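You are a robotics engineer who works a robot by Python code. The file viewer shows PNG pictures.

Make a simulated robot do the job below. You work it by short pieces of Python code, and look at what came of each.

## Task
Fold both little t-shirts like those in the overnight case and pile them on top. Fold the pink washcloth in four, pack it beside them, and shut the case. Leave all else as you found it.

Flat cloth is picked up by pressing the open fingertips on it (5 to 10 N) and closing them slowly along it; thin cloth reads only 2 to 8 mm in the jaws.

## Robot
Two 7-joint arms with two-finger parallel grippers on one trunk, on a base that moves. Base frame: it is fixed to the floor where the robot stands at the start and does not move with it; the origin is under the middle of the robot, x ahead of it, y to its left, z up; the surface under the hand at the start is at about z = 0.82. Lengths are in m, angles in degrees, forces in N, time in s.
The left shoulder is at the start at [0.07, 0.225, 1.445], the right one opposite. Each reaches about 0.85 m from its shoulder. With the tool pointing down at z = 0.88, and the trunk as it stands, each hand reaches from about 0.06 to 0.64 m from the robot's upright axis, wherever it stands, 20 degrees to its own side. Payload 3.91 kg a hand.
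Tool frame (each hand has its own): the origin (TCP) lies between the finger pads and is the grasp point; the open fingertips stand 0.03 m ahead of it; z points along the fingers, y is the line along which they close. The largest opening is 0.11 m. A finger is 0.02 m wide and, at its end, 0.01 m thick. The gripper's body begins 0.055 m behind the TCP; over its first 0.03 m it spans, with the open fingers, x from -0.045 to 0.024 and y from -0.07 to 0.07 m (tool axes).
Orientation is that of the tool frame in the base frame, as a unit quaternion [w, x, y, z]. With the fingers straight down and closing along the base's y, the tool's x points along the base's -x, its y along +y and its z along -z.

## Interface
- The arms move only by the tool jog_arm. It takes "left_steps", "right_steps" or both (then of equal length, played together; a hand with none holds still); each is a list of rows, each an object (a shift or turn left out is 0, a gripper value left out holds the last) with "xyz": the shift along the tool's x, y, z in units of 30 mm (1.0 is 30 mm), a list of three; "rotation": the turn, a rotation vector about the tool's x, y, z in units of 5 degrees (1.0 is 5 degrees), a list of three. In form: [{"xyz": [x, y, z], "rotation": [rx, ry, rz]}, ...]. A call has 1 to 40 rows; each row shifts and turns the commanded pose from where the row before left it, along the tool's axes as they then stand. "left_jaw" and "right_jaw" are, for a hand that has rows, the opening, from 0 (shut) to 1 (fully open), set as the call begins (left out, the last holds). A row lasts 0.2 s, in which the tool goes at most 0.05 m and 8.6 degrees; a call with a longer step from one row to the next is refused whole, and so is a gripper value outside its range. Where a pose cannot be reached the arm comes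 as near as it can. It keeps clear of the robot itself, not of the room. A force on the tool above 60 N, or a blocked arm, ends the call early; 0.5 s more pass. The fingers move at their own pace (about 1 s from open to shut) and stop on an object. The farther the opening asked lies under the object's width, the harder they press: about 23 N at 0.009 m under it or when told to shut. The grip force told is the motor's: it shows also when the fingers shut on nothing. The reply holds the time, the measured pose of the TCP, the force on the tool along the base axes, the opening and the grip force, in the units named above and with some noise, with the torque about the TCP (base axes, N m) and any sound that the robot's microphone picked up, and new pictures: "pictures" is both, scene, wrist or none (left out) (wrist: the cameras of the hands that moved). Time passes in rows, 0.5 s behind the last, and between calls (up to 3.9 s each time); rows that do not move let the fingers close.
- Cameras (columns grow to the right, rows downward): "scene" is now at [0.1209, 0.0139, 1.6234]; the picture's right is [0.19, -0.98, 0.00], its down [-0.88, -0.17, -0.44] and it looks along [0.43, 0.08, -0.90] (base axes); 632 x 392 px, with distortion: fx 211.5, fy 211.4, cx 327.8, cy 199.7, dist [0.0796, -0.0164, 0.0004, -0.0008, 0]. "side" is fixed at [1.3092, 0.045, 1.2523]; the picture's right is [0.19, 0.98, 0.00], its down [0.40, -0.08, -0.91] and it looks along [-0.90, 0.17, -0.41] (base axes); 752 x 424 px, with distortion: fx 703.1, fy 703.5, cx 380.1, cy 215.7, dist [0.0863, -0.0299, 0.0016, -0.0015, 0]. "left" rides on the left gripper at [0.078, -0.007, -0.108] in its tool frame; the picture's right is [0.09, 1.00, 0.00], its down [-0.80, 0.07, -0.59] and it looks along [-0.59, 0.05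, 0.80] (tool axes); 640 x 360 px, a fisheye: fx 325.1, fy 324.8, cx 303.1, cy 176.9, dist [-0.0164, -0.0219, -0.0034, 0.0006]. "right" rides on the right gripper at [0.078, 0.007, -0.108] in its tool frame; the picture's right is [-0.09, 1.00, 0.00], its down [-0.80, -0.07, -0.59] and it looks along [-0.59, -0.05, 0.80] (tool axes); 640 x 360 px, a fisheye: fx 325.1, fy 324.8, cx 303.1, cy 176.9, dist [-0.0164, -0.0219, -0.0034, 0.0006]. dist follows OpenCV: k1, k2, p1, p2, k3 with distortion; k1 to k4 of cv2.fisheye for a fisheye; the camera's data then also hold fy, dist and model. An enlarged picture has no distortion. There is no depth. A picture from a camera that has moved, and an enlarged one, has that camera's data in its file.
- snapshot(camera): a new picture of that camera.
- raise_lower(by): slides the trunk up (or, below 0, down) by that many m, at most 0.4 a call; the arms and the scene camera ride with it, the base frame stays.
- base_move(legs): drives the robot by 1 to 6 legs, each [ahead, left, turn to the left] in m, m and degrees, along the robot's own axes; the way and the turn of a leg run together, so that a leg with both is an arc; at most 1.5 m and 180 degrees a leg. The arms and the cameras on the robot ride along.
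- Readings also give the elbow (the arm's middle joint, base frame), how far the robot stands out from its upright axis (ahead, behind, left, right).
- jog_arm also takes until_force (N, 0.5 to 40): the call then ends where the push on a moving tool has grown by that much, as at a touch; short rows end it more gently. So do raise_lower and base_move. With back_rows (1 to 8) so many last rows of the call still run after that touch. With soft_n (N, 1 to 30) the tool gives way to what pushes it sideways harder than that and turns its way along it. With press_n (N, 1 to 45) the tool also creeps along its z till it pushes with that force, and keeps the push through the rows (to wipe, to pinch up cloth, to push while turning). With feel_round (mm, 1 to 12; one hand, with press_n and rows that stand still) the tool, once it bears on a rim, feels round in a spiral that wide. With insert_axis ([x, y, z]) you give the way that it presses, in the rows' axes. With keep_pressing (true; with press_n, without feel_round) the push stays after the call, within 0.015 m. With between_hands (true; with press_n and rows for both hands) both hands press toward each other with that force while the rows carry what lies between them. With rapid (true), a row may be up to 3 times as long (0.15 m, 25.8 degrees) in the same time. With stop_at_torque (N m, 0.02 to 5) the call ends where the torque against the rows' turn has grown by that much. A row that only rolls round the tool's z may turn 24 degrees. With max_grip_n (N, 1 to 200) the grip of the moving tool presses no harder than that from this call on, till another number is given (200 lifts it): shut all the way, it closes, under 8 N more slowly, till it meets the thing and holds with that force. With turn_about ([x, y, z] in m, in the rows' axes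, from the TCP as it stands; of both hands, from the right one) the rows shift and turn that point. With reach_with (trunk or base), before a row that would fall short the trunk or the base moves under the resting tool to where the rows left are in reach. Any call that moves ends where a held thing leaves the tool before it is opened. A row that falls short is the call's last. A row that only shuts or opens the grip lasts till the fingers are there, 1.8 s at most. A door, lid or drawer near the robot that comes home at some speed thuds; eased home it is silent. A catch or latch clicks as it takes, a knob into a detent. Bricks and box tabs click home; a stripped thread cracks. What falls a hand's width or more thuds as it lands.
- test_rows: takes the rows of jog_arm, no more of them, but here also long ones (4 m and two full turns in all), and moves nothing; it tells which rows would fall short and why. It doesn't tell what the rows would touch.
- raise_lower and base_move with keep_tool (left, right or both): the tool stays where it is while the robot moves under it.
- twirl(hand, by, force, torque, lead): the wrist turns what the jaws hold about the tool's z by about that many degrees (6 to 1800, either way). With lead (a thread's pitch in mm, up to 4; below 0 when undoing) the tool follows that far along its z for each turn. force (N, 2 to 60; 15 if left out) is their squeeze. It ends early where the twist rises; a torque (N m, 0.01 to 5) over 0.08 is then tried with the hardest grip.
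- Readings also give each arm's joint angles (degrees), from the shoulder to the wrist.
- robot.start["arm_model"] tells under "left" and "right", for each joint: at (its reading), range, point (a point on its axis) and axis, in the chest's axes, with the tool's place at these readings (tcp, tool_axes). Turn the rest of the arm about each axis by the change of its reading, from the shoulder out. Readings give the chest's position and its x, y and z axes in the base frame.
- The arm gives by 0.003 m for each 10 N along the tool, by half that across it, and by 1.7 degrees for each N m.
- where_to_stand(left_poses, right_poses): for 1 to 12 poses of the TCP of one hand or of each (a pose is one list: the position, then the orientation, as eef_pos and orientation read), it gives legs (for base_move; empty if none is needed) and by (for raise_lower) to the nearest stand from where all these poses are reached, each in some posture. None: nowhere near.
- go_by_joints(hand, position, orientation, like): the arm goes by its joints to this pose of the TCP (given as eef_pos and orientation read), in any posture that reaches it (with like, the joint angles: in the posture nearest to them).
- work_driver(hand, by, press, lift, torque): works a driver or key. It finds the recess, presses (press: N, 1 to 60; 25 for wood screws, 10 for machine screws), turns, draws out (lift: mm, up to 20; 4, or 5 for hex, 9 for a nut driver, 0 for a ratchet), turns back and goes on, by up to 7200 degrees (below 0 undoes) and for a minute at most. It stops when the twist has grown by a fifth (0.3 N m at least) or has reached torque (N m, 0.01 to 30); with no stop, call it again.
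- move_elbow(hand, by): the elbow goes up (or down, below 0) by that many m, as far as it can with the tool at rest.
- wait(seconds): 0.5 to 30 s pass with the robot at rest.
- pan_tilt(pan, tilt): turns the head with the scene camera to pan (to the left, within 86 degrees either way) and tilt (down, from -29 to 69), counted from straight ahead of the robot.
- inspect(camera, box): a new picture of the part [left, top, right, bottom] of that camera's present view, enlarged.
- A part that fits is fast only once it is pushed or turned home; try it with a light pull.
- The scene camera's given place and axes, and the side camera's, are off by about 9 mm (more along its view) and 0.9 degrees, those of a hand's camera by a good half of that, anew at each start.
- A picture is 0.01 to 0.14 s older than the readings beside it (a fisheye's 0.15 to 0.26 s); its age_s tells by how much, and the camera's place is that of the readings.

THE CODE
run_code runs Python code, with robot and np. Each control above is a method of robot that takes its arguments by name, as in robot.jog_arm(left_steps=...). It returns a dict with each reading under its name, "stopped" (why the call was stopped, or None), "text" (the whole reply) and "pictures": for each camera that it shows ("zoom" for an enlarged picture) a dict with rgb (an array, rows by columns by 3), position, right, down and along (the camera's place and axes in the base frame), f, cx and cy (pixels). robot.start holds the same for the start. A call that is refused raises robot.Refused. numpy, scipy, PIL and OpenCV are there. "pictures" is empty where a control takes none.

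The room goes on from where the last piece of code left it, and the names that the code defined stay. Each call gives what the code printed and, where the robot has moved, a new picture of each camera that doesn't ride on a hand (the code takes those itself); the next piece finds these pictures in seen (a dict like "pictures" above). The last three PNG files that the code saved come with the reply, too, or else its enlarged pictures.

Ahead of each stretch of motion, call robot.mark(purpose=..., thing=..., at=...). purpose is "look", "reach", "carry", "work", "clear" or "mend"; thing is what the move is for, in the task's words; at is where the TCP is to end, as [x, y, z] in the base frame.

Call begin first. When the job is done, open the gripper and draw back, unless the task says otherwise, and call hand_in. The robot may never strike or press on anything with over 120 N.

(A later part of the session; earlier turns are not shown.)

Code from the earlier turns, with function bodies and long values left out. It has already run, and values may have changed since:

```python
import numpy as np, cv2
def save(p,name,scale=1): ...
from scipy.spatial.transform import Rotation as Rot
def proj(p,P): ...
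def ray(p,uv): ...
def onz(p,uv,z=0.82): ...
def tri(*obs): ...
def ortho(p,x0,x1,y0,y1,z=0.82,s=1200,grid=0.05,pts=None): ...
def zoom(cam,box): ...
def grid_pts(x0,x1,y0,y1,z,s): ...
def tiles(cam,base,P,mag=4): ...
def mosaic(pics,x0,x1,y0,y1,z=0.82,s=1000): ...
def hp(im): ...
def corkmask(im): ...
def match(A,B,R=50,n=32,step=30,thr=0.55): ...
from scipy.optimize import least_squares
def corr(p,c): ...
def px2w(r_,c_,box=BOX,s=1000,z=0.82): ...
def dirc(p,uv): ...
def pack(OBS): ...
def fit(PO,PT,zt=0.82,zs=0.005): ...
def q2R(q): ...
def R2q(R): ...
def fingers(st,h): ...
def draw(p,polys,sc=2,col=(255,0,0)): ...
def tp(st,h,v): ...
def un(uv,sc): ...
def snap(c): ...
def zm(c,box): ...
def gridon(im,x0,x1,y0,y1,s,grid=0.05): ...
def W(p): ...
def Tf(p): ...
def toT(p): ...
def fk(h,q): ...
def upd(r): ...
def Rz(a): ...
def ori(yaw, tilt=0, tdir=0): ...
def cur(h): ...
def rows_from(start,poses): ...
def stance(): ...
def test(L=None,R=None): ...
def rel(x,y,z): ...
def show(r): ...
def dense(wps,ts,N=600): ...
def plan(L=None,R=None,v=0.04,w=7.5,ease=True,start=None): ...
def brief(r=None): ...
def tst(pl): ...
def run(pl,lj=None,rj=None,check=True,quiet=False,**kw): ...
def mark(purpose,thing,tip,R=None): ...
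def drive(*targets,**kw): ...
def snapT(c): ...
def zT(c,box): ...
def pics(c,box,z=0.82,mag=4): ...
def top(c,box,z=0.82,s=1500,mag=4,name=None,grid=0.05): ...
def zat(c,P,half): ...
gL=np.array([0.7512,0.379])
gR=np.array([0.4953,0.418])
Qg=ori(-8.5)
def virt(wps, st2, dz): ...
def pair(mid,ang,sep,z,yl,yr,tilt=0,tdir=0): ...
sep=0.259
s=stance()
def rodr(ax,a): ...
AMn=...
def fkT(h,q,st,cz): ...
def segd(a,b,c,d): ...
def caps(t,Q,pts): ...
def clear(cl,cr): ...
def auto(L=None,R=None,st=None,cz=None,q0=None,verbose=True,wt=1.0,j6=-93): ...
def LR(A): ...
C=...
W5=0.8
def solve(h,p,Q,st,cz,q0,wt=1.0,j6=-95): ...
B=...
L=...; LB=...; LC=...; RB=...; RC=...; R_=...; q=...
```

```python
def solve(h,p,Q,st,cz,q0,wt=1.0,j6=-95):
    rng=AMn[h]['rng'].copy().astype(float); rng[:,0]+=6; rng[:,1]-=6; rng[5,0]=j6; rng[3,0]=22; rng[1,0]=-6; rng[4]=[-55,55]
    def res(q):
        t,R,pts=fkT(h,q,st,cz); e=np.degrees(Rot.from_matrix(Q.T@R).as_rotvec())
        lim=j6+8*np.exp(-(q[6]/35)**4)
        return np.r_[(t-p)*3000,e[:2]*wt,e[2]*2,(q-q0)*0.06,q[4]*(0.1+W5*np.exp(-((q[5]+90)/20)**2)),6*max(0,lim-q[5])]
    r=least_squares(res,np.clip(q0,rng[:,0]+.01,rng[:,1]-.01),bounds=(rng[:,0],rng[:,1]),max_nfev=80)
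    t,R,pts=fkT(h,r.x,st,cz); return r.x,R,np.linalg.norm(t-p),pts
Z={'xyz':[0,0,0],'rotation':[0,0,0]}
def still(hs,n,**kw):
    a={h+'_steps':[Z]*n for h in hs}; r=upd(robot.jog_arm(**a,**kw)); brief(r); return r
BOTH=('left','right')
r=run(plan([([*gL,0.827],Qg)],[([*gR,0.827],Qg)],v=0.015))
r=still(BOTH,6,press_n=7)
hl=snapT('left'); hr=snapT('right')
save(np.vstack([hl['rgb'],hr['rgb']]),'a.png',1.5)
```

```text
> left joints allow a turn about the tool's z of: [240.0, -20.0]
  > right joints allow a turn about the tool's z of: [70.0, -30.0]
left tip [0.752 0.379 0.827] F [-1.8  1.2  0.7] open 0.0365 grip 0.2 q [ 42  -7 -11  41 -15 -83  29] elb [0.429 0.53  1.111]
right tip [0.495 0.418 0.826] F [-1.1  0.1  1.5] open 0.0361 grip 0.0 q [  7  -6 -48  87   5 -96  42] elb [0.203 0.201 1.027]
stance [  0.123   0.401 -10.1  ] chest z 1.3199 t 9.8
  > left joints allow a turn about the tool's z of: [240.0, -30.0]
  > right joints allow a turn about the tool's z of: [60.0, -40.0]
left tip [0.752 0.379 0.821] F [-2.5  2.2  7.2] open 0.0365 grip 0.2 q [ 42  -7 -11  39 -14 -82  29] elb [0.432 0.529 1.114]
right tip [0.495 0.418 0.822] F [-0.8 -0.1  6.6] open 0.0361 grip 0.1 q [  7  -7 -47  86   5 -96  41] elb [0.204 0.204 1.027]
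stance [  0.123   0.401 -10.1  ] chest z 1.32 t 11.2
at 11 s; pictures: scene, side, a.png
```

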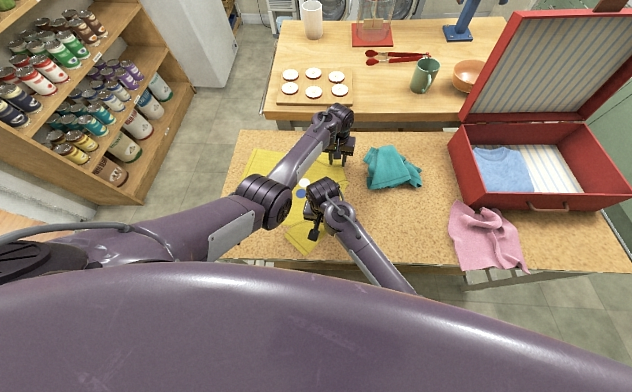

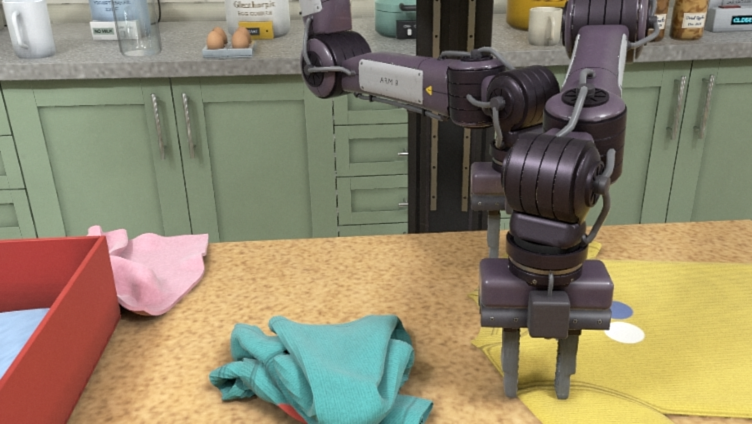

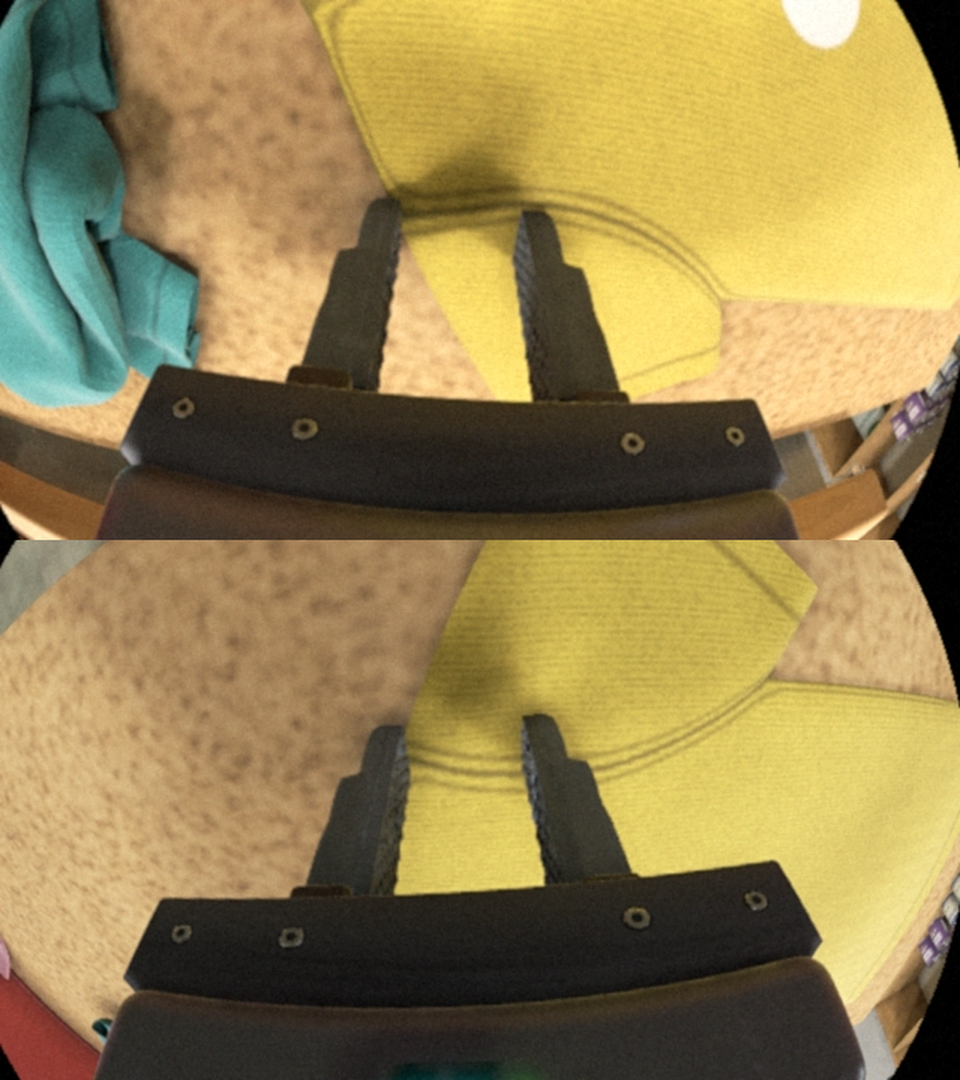

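```python
def hands(name='a.png',sc=1.5):
    global hl,hr
    hl=snapT('left'); hr=snapT('right'); save(np.vstack([hl['rgb'],hr['rgb']]),name,sc)
r=still(BOTH,7,press_n=7,left_jaw=0,right_jaw=0,max_grip_n=25)
hands()
save(zat('side',cur('left')[0]+[0,0,0.01],75),'b.png',1.3)
```

```text
> left joints allow a turn about the tool's z of: [240.0, -30.0]
  > right joints allow a turn about the tool's z of: [60.0, -40.0]
left tip [0.753 0.38  0.822] F [-0.8  0.9  7.2] open 0.003 grip 6.9 q [ 42  -7 -11  40 -15 -82  29] elb [0.431 0.53  1.113]
right tip [0.495 0.418 0.822] F [-2.   2.5  7. ] open 0.0038 grip 6.1 q [  6  -7 -47  86   4 -95  41] elb [0.203 0.203 1.027]
stance [  0.123   0.401 -10.1  ] chest z 1.3199 t 17.6
at 18 s; pictures: scene, side, a.png, b.png
```

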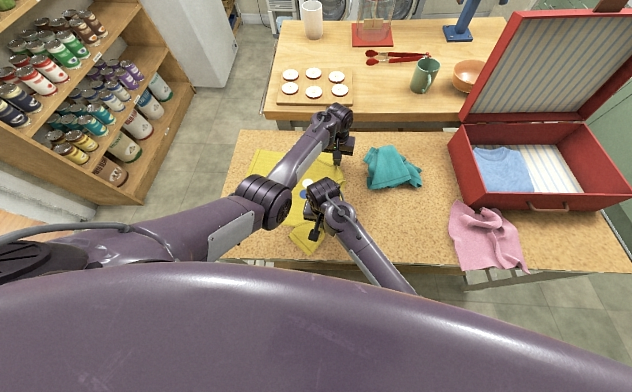

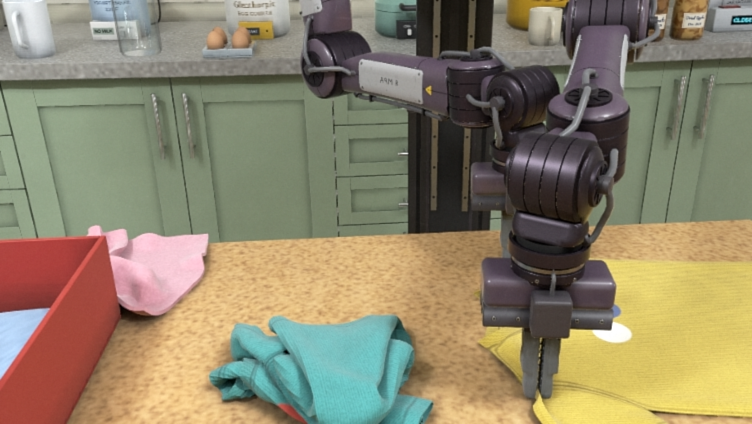

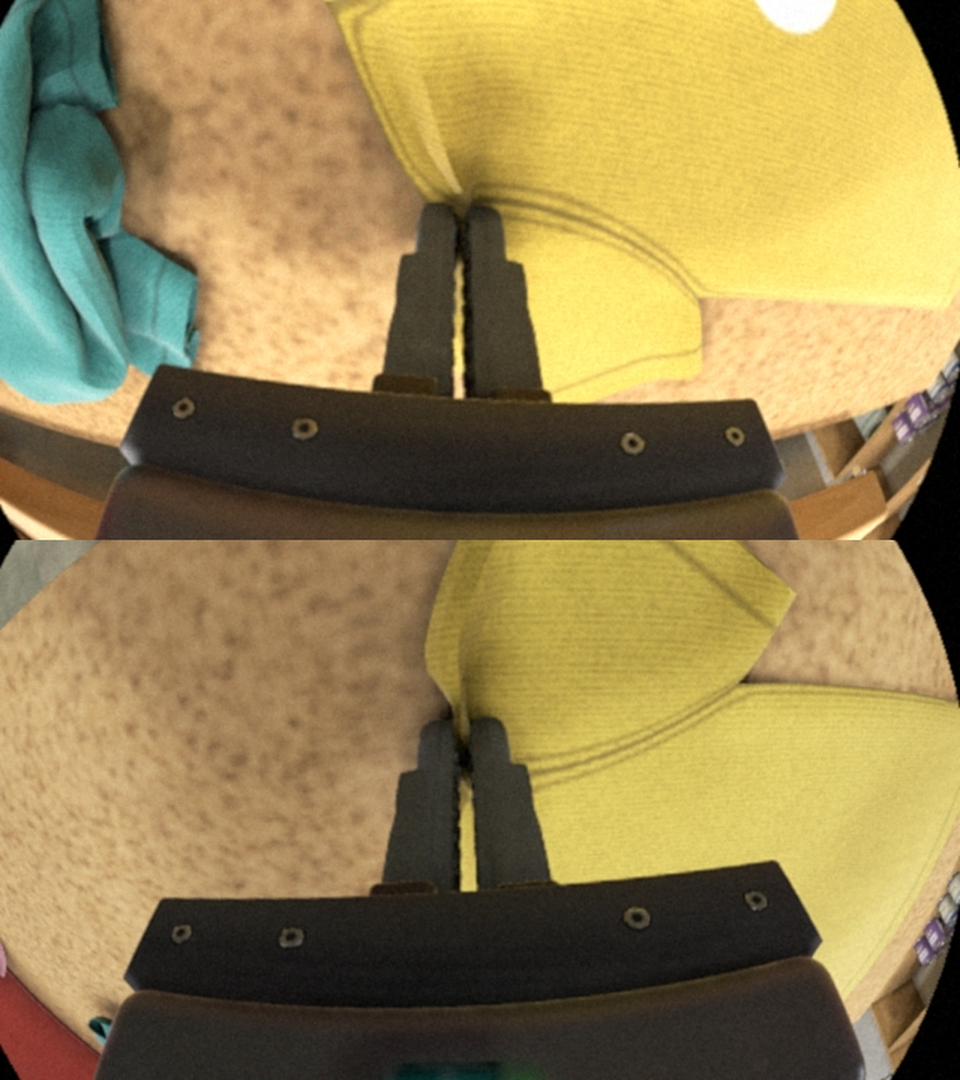

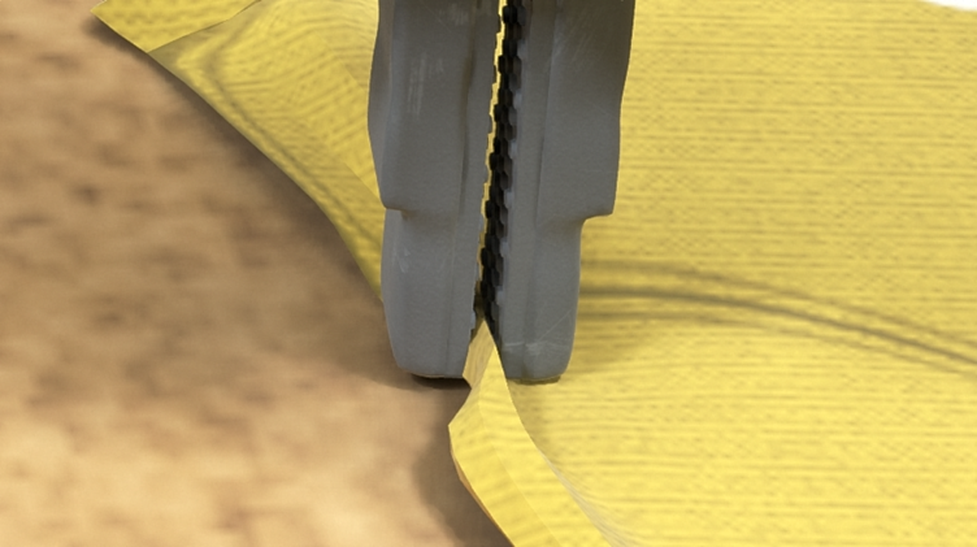

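```python
mark('work','yellow t-shirt, turn it face down',[0.45,0.61,0.833])
r=run(plan([([*gL,0.84],Qg)],[([*gR,0.84],Qg)],v=0.01),lj=0,rj=0,max_grip_n=200)
r=upd(robot.raise_lower(by=0.124)); brief(r)
hands()
```

```text
> left joints allow a turn about the tool's z of: [250.0, -10.0]
  > right joints allow a turn about the tool's z of: [100.0, -30.0]
left tip [0.75  0.378 0.838] F [-1.1  1.  -0.3] open 0.0027 grip 6.6 q [ 40  -7 -10  45 -16 -86  29] elb [0.425 0.531 1.106]
right tip [0.495 0.417 0.838] F [-0.6 -0.6 -0.6] open 0.0034 grip 5.9 q [  7  -6 -48  89   5 -98  42] elb [0.205 0.201 1.027]
stance [  0.123   0.401 -10.1  ] chest z 1.3199 t 18.9
left tip [0.751 0.378 0.961] F [-0.   1.2 -1. ] open 0.0027 grip 6.8 q [ 40  -7 -10  45 -15 -85  29] elb [0.425 0.53  1.231]
right tip [0.496 0.418 0.961] F [-0.2  0.1  0.3] open 0.0034 grip 6.1 q [  7  -6 -48  89   6 -98  41] elb [0.205 0.201 1.152]
stance [  0.123   0.401 -10.1  ] chest z 1.4443 t 21.0
at 22 s; pictures: scene, side, a.png
```

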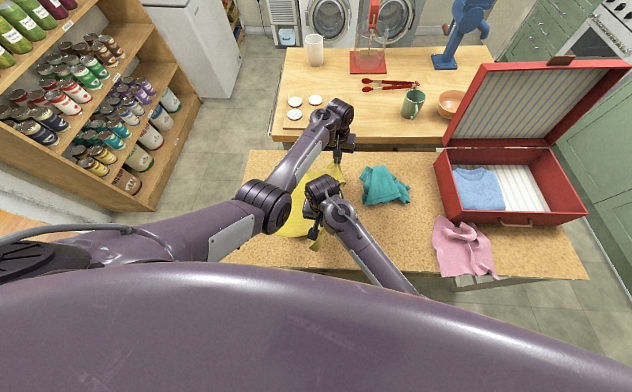

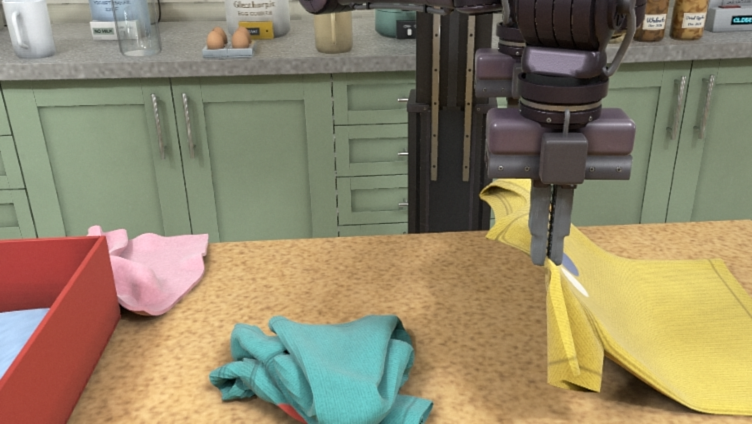

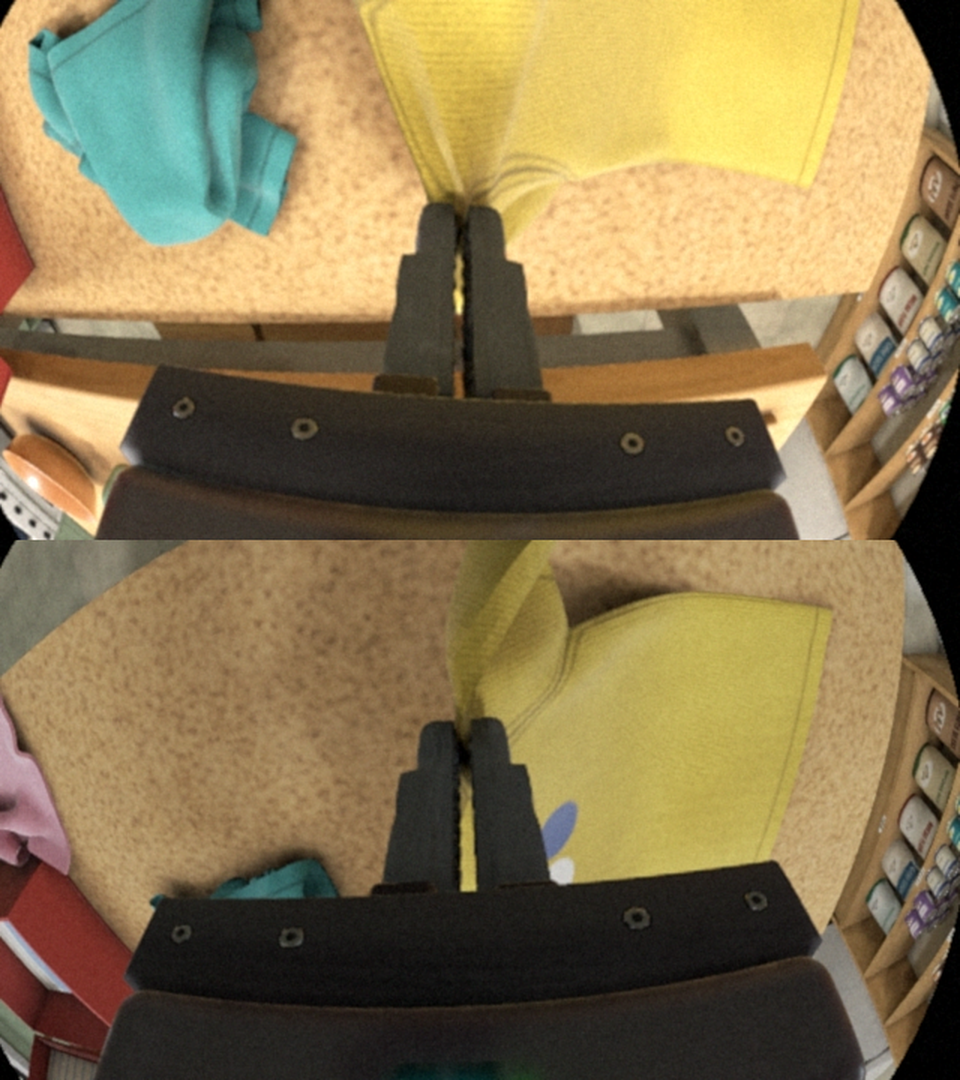

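```python
r=drive((0.14,0.48,0))
sep=np.linalg.norm(cur('left')[0]-cur('right')[0]); print(sep)
B=[pair((0.665,0.555),-75,sep,1.06,15,12),pair((0.70,0.53),-52,sep,1.15,38,38),pair((0.745,0.50),-26,sep,1.195,60,68),pair((0.79,0.485),-6,sep,1.195,76,92),pair((0.825,0.48),0,sep,1.19,80,100)]
LB,RB,q=auto(*LR(B),j6=-93)
pl=plan(LB,RB,v=0.035); print(len(pl['left']),tst(pl))
```

```text
left tip [0.761 0.571 0.961] F [-1.1 -0.   0.4] open 0.0027 grip 6.9 q [ 40  -7 -10  45 -16 -85  29] elb [0.414 0.662 1.231]
right tip [0.503 0.564 0.962] F [0.6 0.6 1.1] open 0.0034 grip 5.8 q [  7  -6 -48  89   6 -98  41] elb [0.256 0.299 1.152]
stance [0.134 0.474 0.4  ] chest z 1.4443 t 23.7
0.2579195729904644
0  l e0.000 dev 12 q[ 38  -5 -13  64  -6 -91  36] elbz 1.22 r e0.000 dev 22 q[  4   6 -45 114  -4 -92  39] elbz 1.15 clr 0.046
1  l e0.001 dev 23 q[ 35  -5  -8  81  -1 -93  48] elbz 1.21 r e0.001 dev 37 q[ -6  -6 -23 127   5 -87 -24] elbz 1.15 clr 0.125
2  l e0.001 dev 30 q[ 34  -5  -7  89   0 -93  68] elbz 1.21 r e0.001 dev 37 q[ 12  -3 -15 118   0 -93 -52] elbz 1.16 clr 0.127
3  l e0.001 dev 30 q[ 34  -5  -7  88   0 -93  84] elbz 1.21 r e0.001 dev 32 q[ 28  -5  -9  97   0 -93 -81] elbz 1.19 clr 0.128
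4  l e0.001 dev 26 q[ 40  -6  -6  78   0 -93  88] elbz 1.23 r e0.001 dev 26 q[ 40  -6  -7  79   0 -93 -91] elbz 1.23 clr 0.128
18 every row is in reach
at 25 s; pictures: scene, side
```

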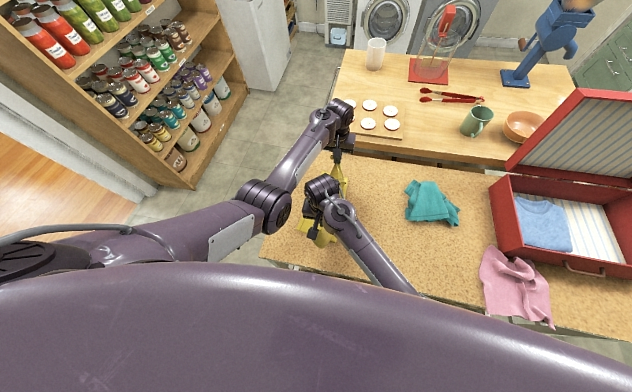

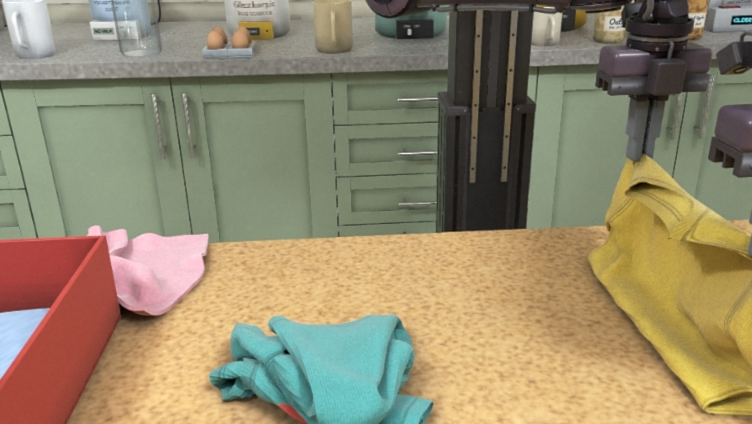

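```python
r=run(pl)
z_=zat('scene',[0.82,0.48,1.02],90); save(z_,'b.png',2)
hands()
```

```text
> left joints allow a turn about the tool's z of: [110.0, -160.0]
  > right joints allow a turn about the tool's z of: [340.0, -150.0]
left tip [0.827 0.607 1.191] F [-2.1 -1.3  0.9] open 0.003 grip 7.6 q [ 39  -5 -11  81  19 -94  74] elb [0.41  0.671 1.227]
right tip [0.825 0.349 1.19 ] F [-1.4  2.8  0.2] open 0.0034 grip 5.3 q [ 40  -6  -1  80 -26 -94 -71] elb [0.411 0.285 1.228]
stance [0.134 0.473 0.3  ] chest z 1.4447 t 31.4
at 33 s; pictures: scene, side, b.png, a.png
```

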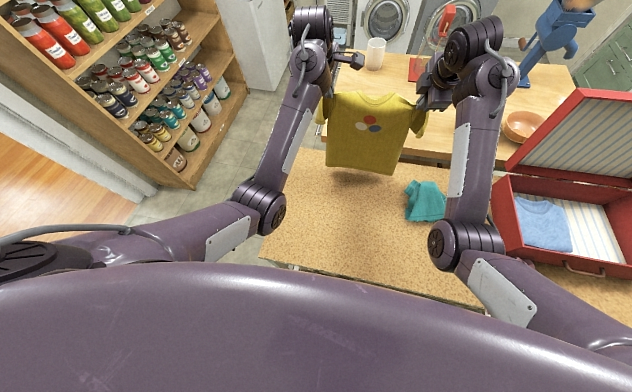

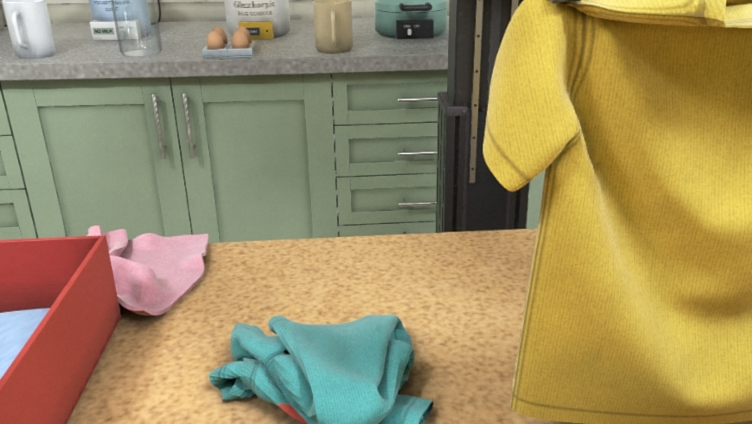

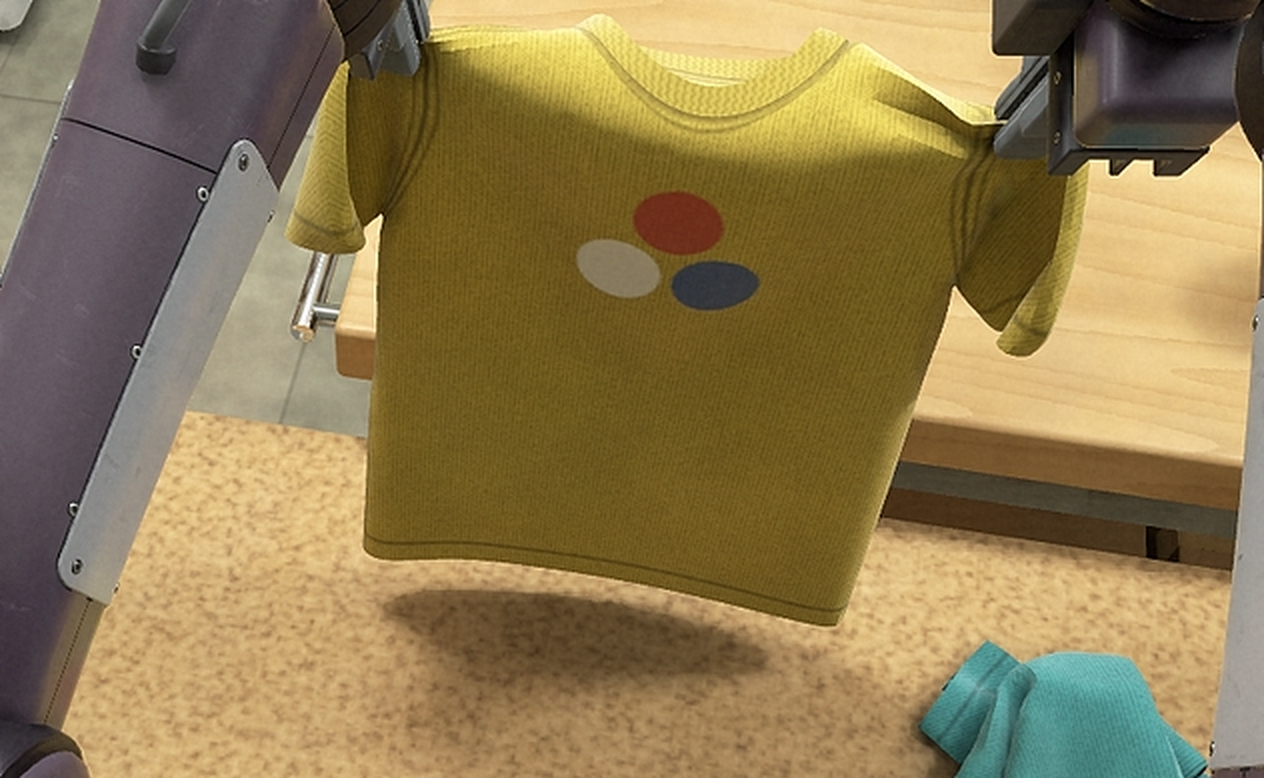

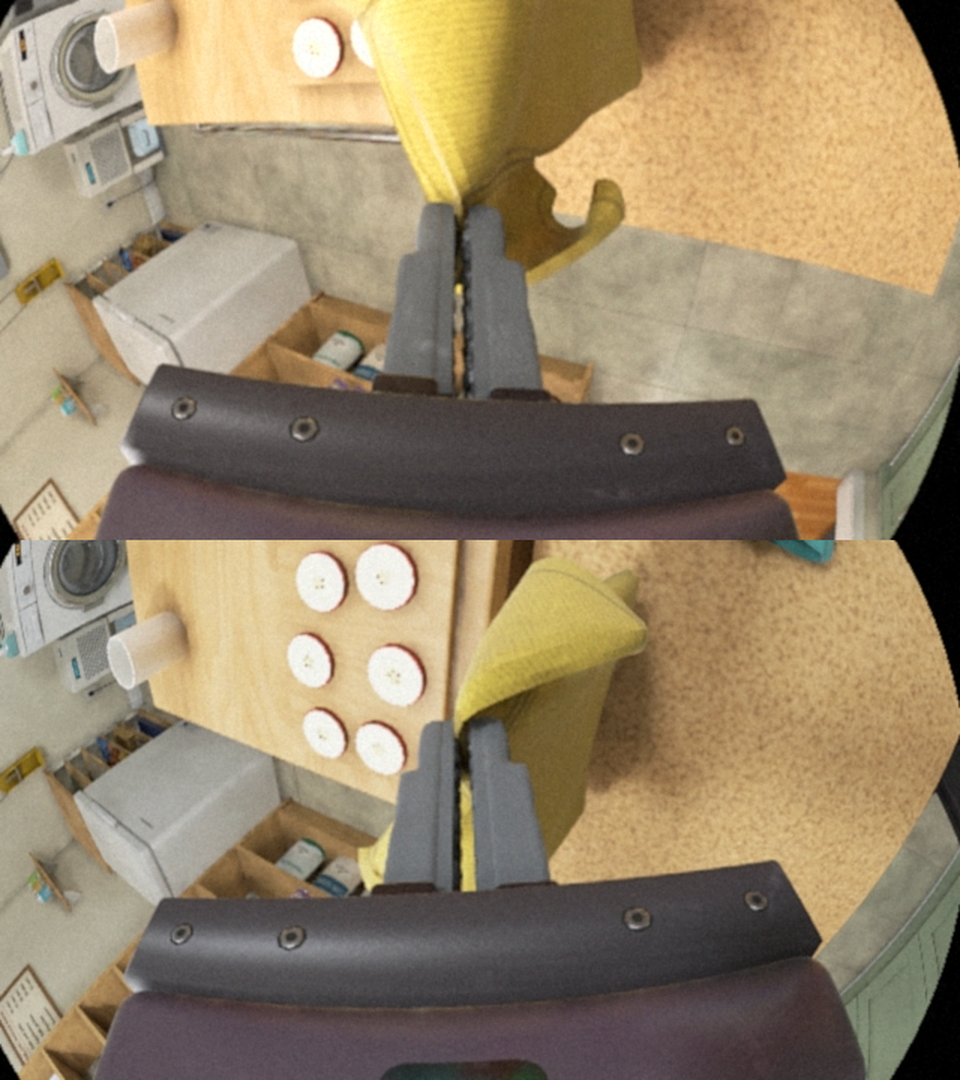

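```python
sd=snapT('side')
print('hem right',tri((z_,un((835,627),2)),(sd,(513,410))))
print('sleeve right low',tri((z_,un((1022,355),2)),(sd,(512,191))))
C=[pair((0.81,0.48),0,0.257,1.16,74,106),pair((0.735,0.48),0,0.255,1.085,62,118),pair((0.66,0.48),0,0.254,1.015,50,130)]
LC,RC,q=auto(*LR(C),j6=-99)
pl=plan(LC,RC,v=0.03); print(len(pl['left']),tst(pl))
```

```text
hem right (array([0.81 , 0.337, 0.85 ]), [0.0023, 0.0023])
sleeve right low (array([0.833, 0.311, 1.066]), [0.0094, 0.0094])
0  l e0.000 dev 15 q[ 43  -6  -6  71   0 -99  82] elbz 1.24 r e0.000 dev 15 q[ 43  -6  -8  71   0 -99 -96] elbz 1.24 clr 0.122
1  l e0.000 dev 13 q[ 26  -4  -9  85   0 -99  72] elbz 1.19 r e0.000 dev 13 q[  26   -5  -10   85    0  -99 -107] elbz 1.19 clr 0.131
2  l e0.000 dev  6 q[ 14  -3 -11  91   0 -99  61] elbz 1.16 r e0.000 dev  6 q[  14   -3  -12   91    0  -99 -117] elbz 1.16 clr 0.134
10 every row is in reach
at 33 s; pictures: scene, side
```

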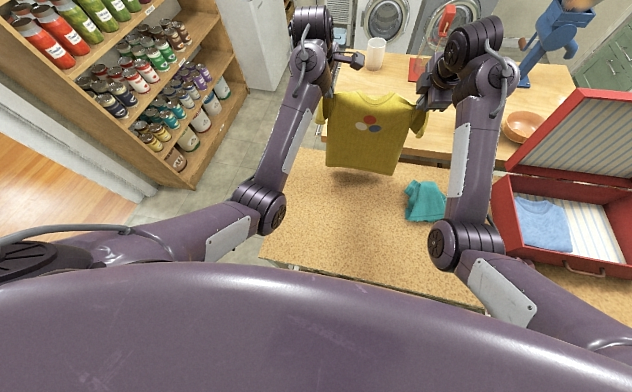

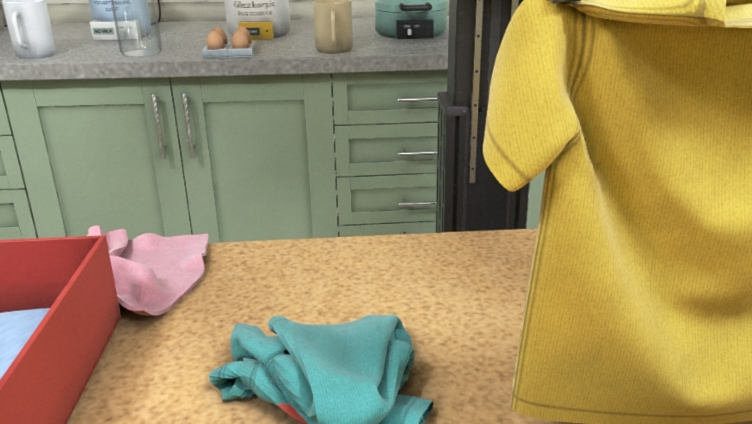

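```python
C=[pair((0.825,0.48),0,0.257,1.168,76,104),pair((0.795,0.48),0,0.257,1.142,72,108),pair((0.73,0.48),0,0.255,1.085,62,118),pair((0.655,0.48),0,0.254,1.015,50,130)]
LC,RC,q=auto(*LR(C),j6=-99,verbose=False)
r=run(plan(LC,RC,v=0.028))
z_=zat('scene',[0.68,0.48,0.93],95); save(z_,'b.png',2)
hands()
```

```text
> left joints allow a turn about the tool's z of: [50.0, -160.0]
  > right joints allow a turn about the tool's z of: [80.0, -10.0]
left tip [0.652 0.606 1.016] F [-1.   0.6  0.6] open 0.003 grip 7.2 q [  11   -1  -14   95    9 -100   56] elb [0.284 0.69  1.154]
right tip [0.653 0.353 1.015] F [-0.8  1.1  0.8] open 0.0034 grip 5.5 q [  12   -8   -1   92  -38 -101  -91] elb [0.29  0.295 1.159]
stance [0.134 0.473 0.3  ] chest z 1.4445 t 36.5
at 37 s; pictures: scene, side, b.png, a.png
```

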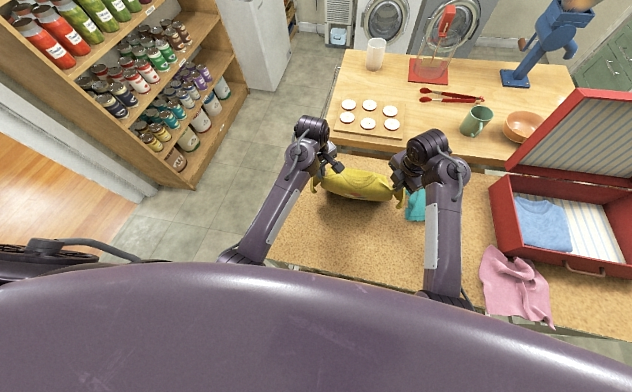

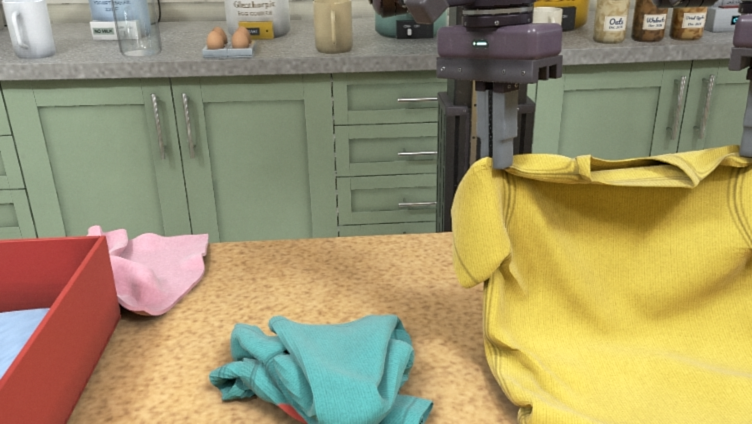

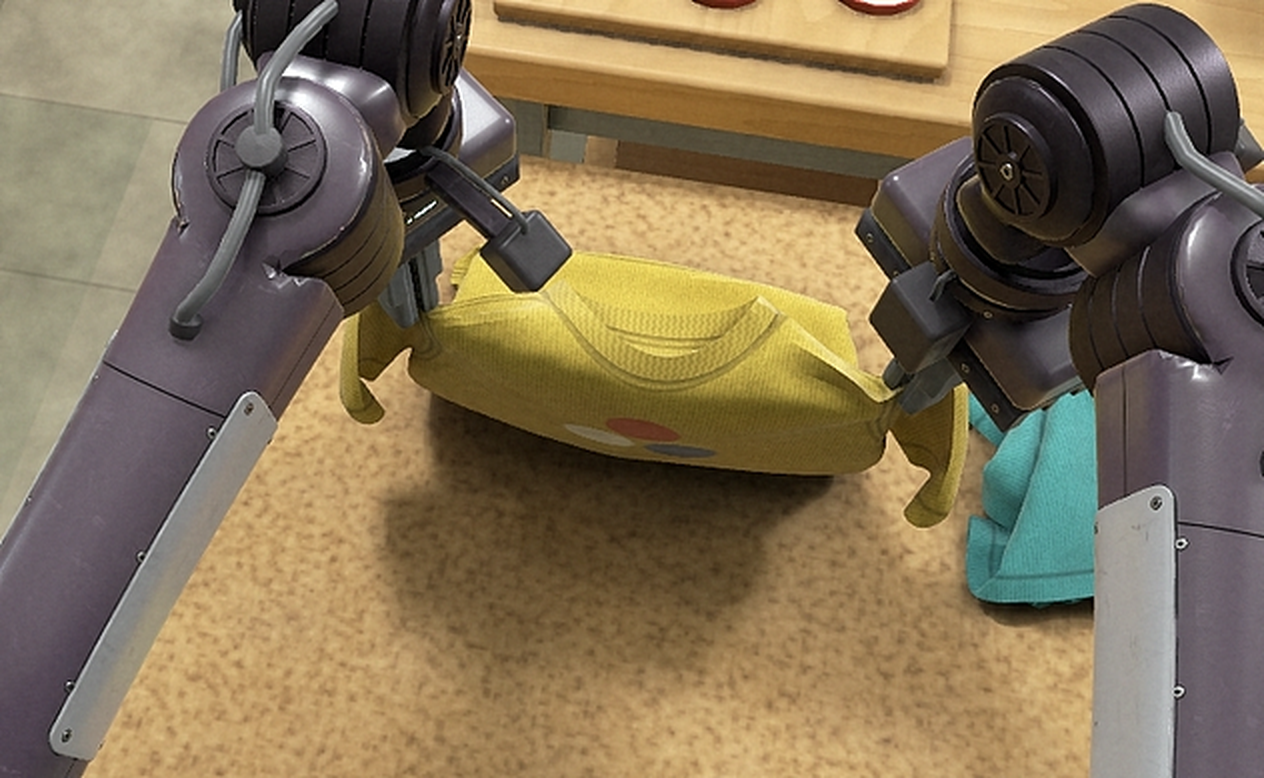

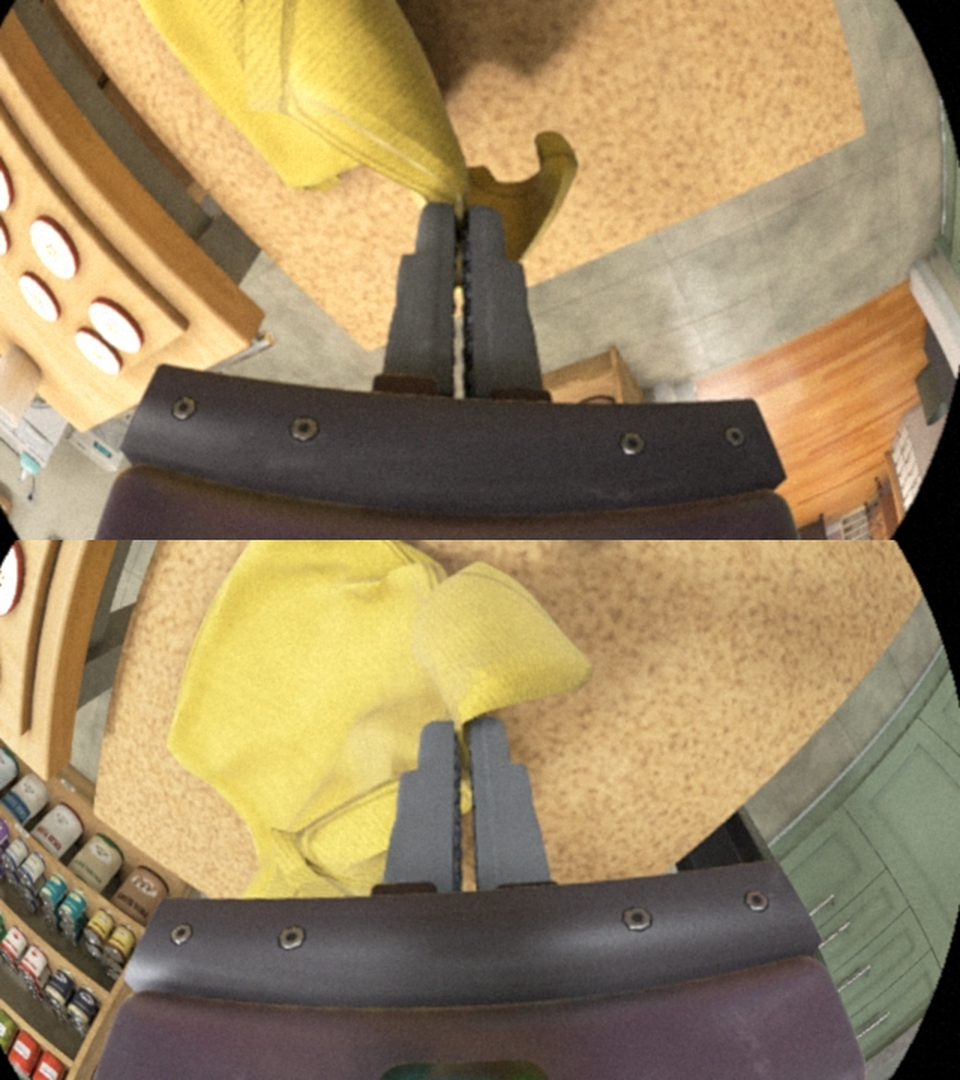

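```python
ps,_=top('scene',(0.5,0.92,0.2,0.78),name='a.png',s=2200,mag=6)
save(zT('side',[440,280,700,424]),'b.png',1.5)
save(zT('right',[80,0,330,220]),'c.png',1.5)
```

```text
at 37 s; pictures: a.png, b.png, c.png
```

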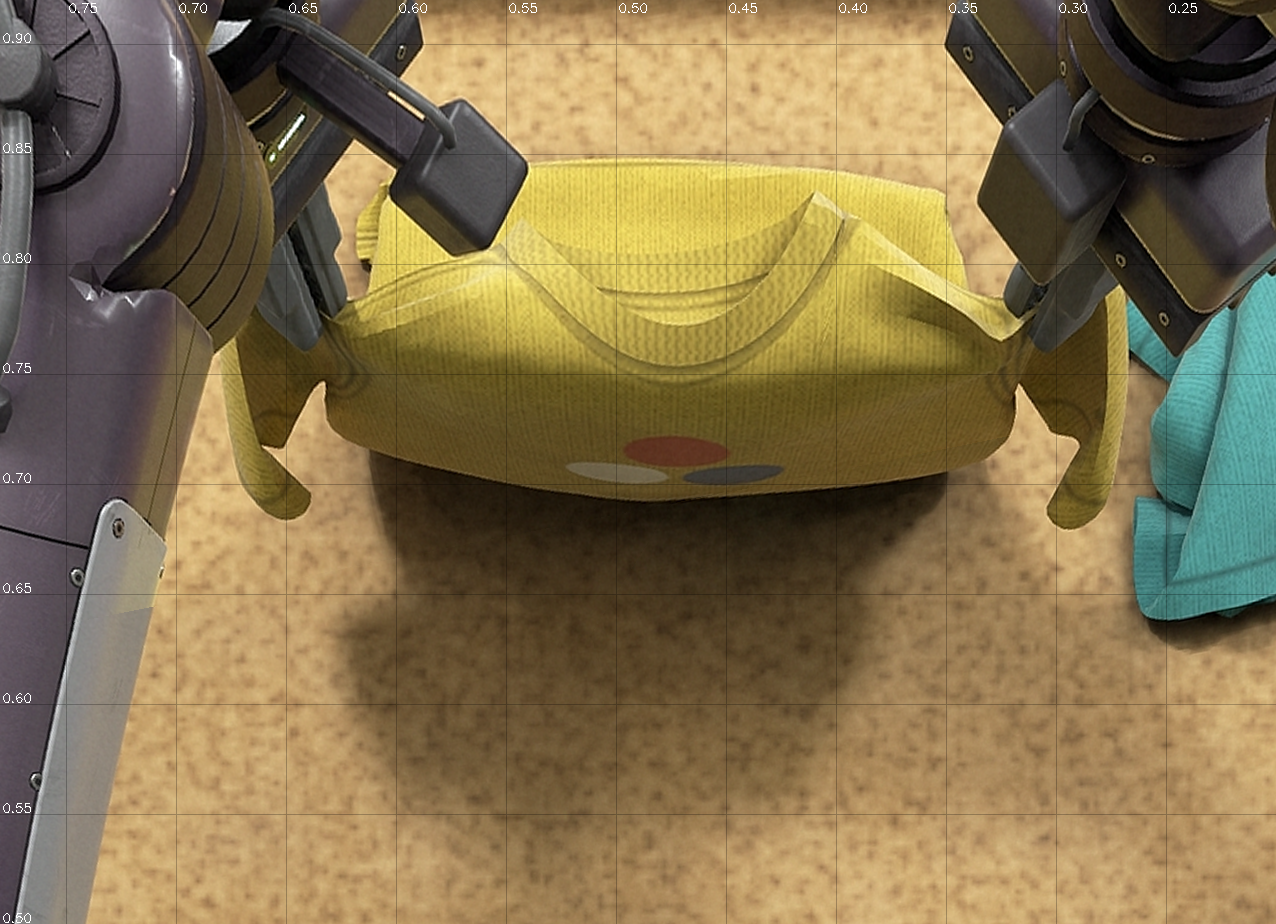

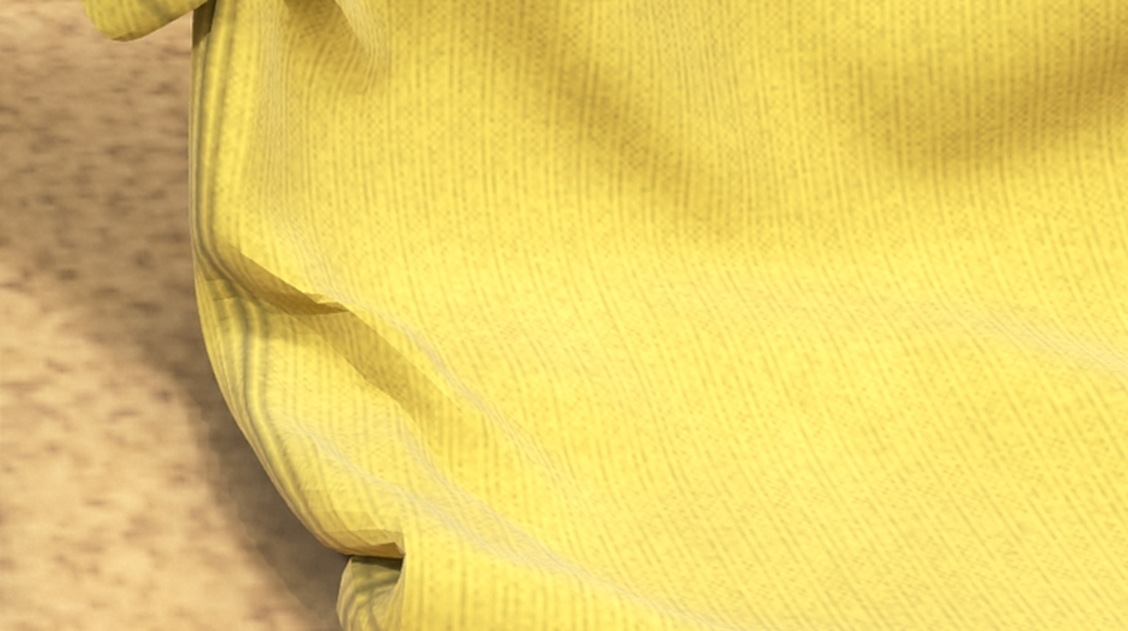

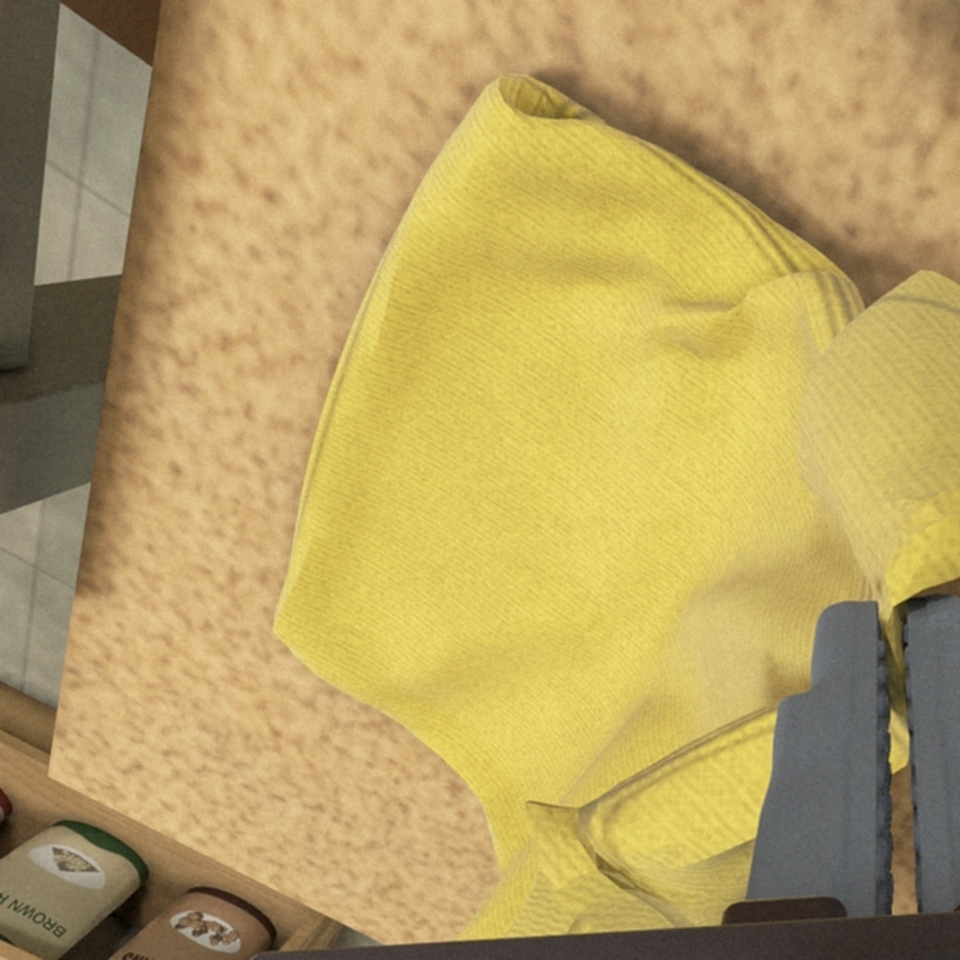

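```python
C=[pair((0.535,0.48),0,0.254,0.985,55,125)]
LC,RC,q=auto(*LR(C),j6=-99)
r=run(plan(LC,RC,v=0.025))
ps,_=top('scene',(0.38,0.92,0.2,0.78),name='b.png',s=1800,mag=5)
hands()
```

```text
0  l e0.000 dev  4 q[ -8   2 -15 111   0 -99  70] elbz 1.15 r e0.000 dev  4 q[  -8    2  -17  111    0  -99 -107] elbz 1.14 clr 0.131
  > left joints allow a turn about the tool's z of: [50.0, -150.0]
  > right joints allow a turn about the tool's z of: [70.0, -20.0]
left tip [0.536 0.607 0.984] F [-0.5 -0.3 -0.3] open 0.003 grip 6.9 q [ -9   5 -19 112   8 -98  66] elb [0.179 0.72  1.146]
right tip [0.536 0.353 0.986] F [-1.   0.5  0.8] open 0.0034 grip 4.8 q [  -8   -7   -4  110  -39 -101  -84] elb [0.182 0.291 1.147]
stance [0.134 0.473 0.3  ] chest z 1.4442 t 39.2
at 41 s; pictures: scene, side, b.png, a.png
```

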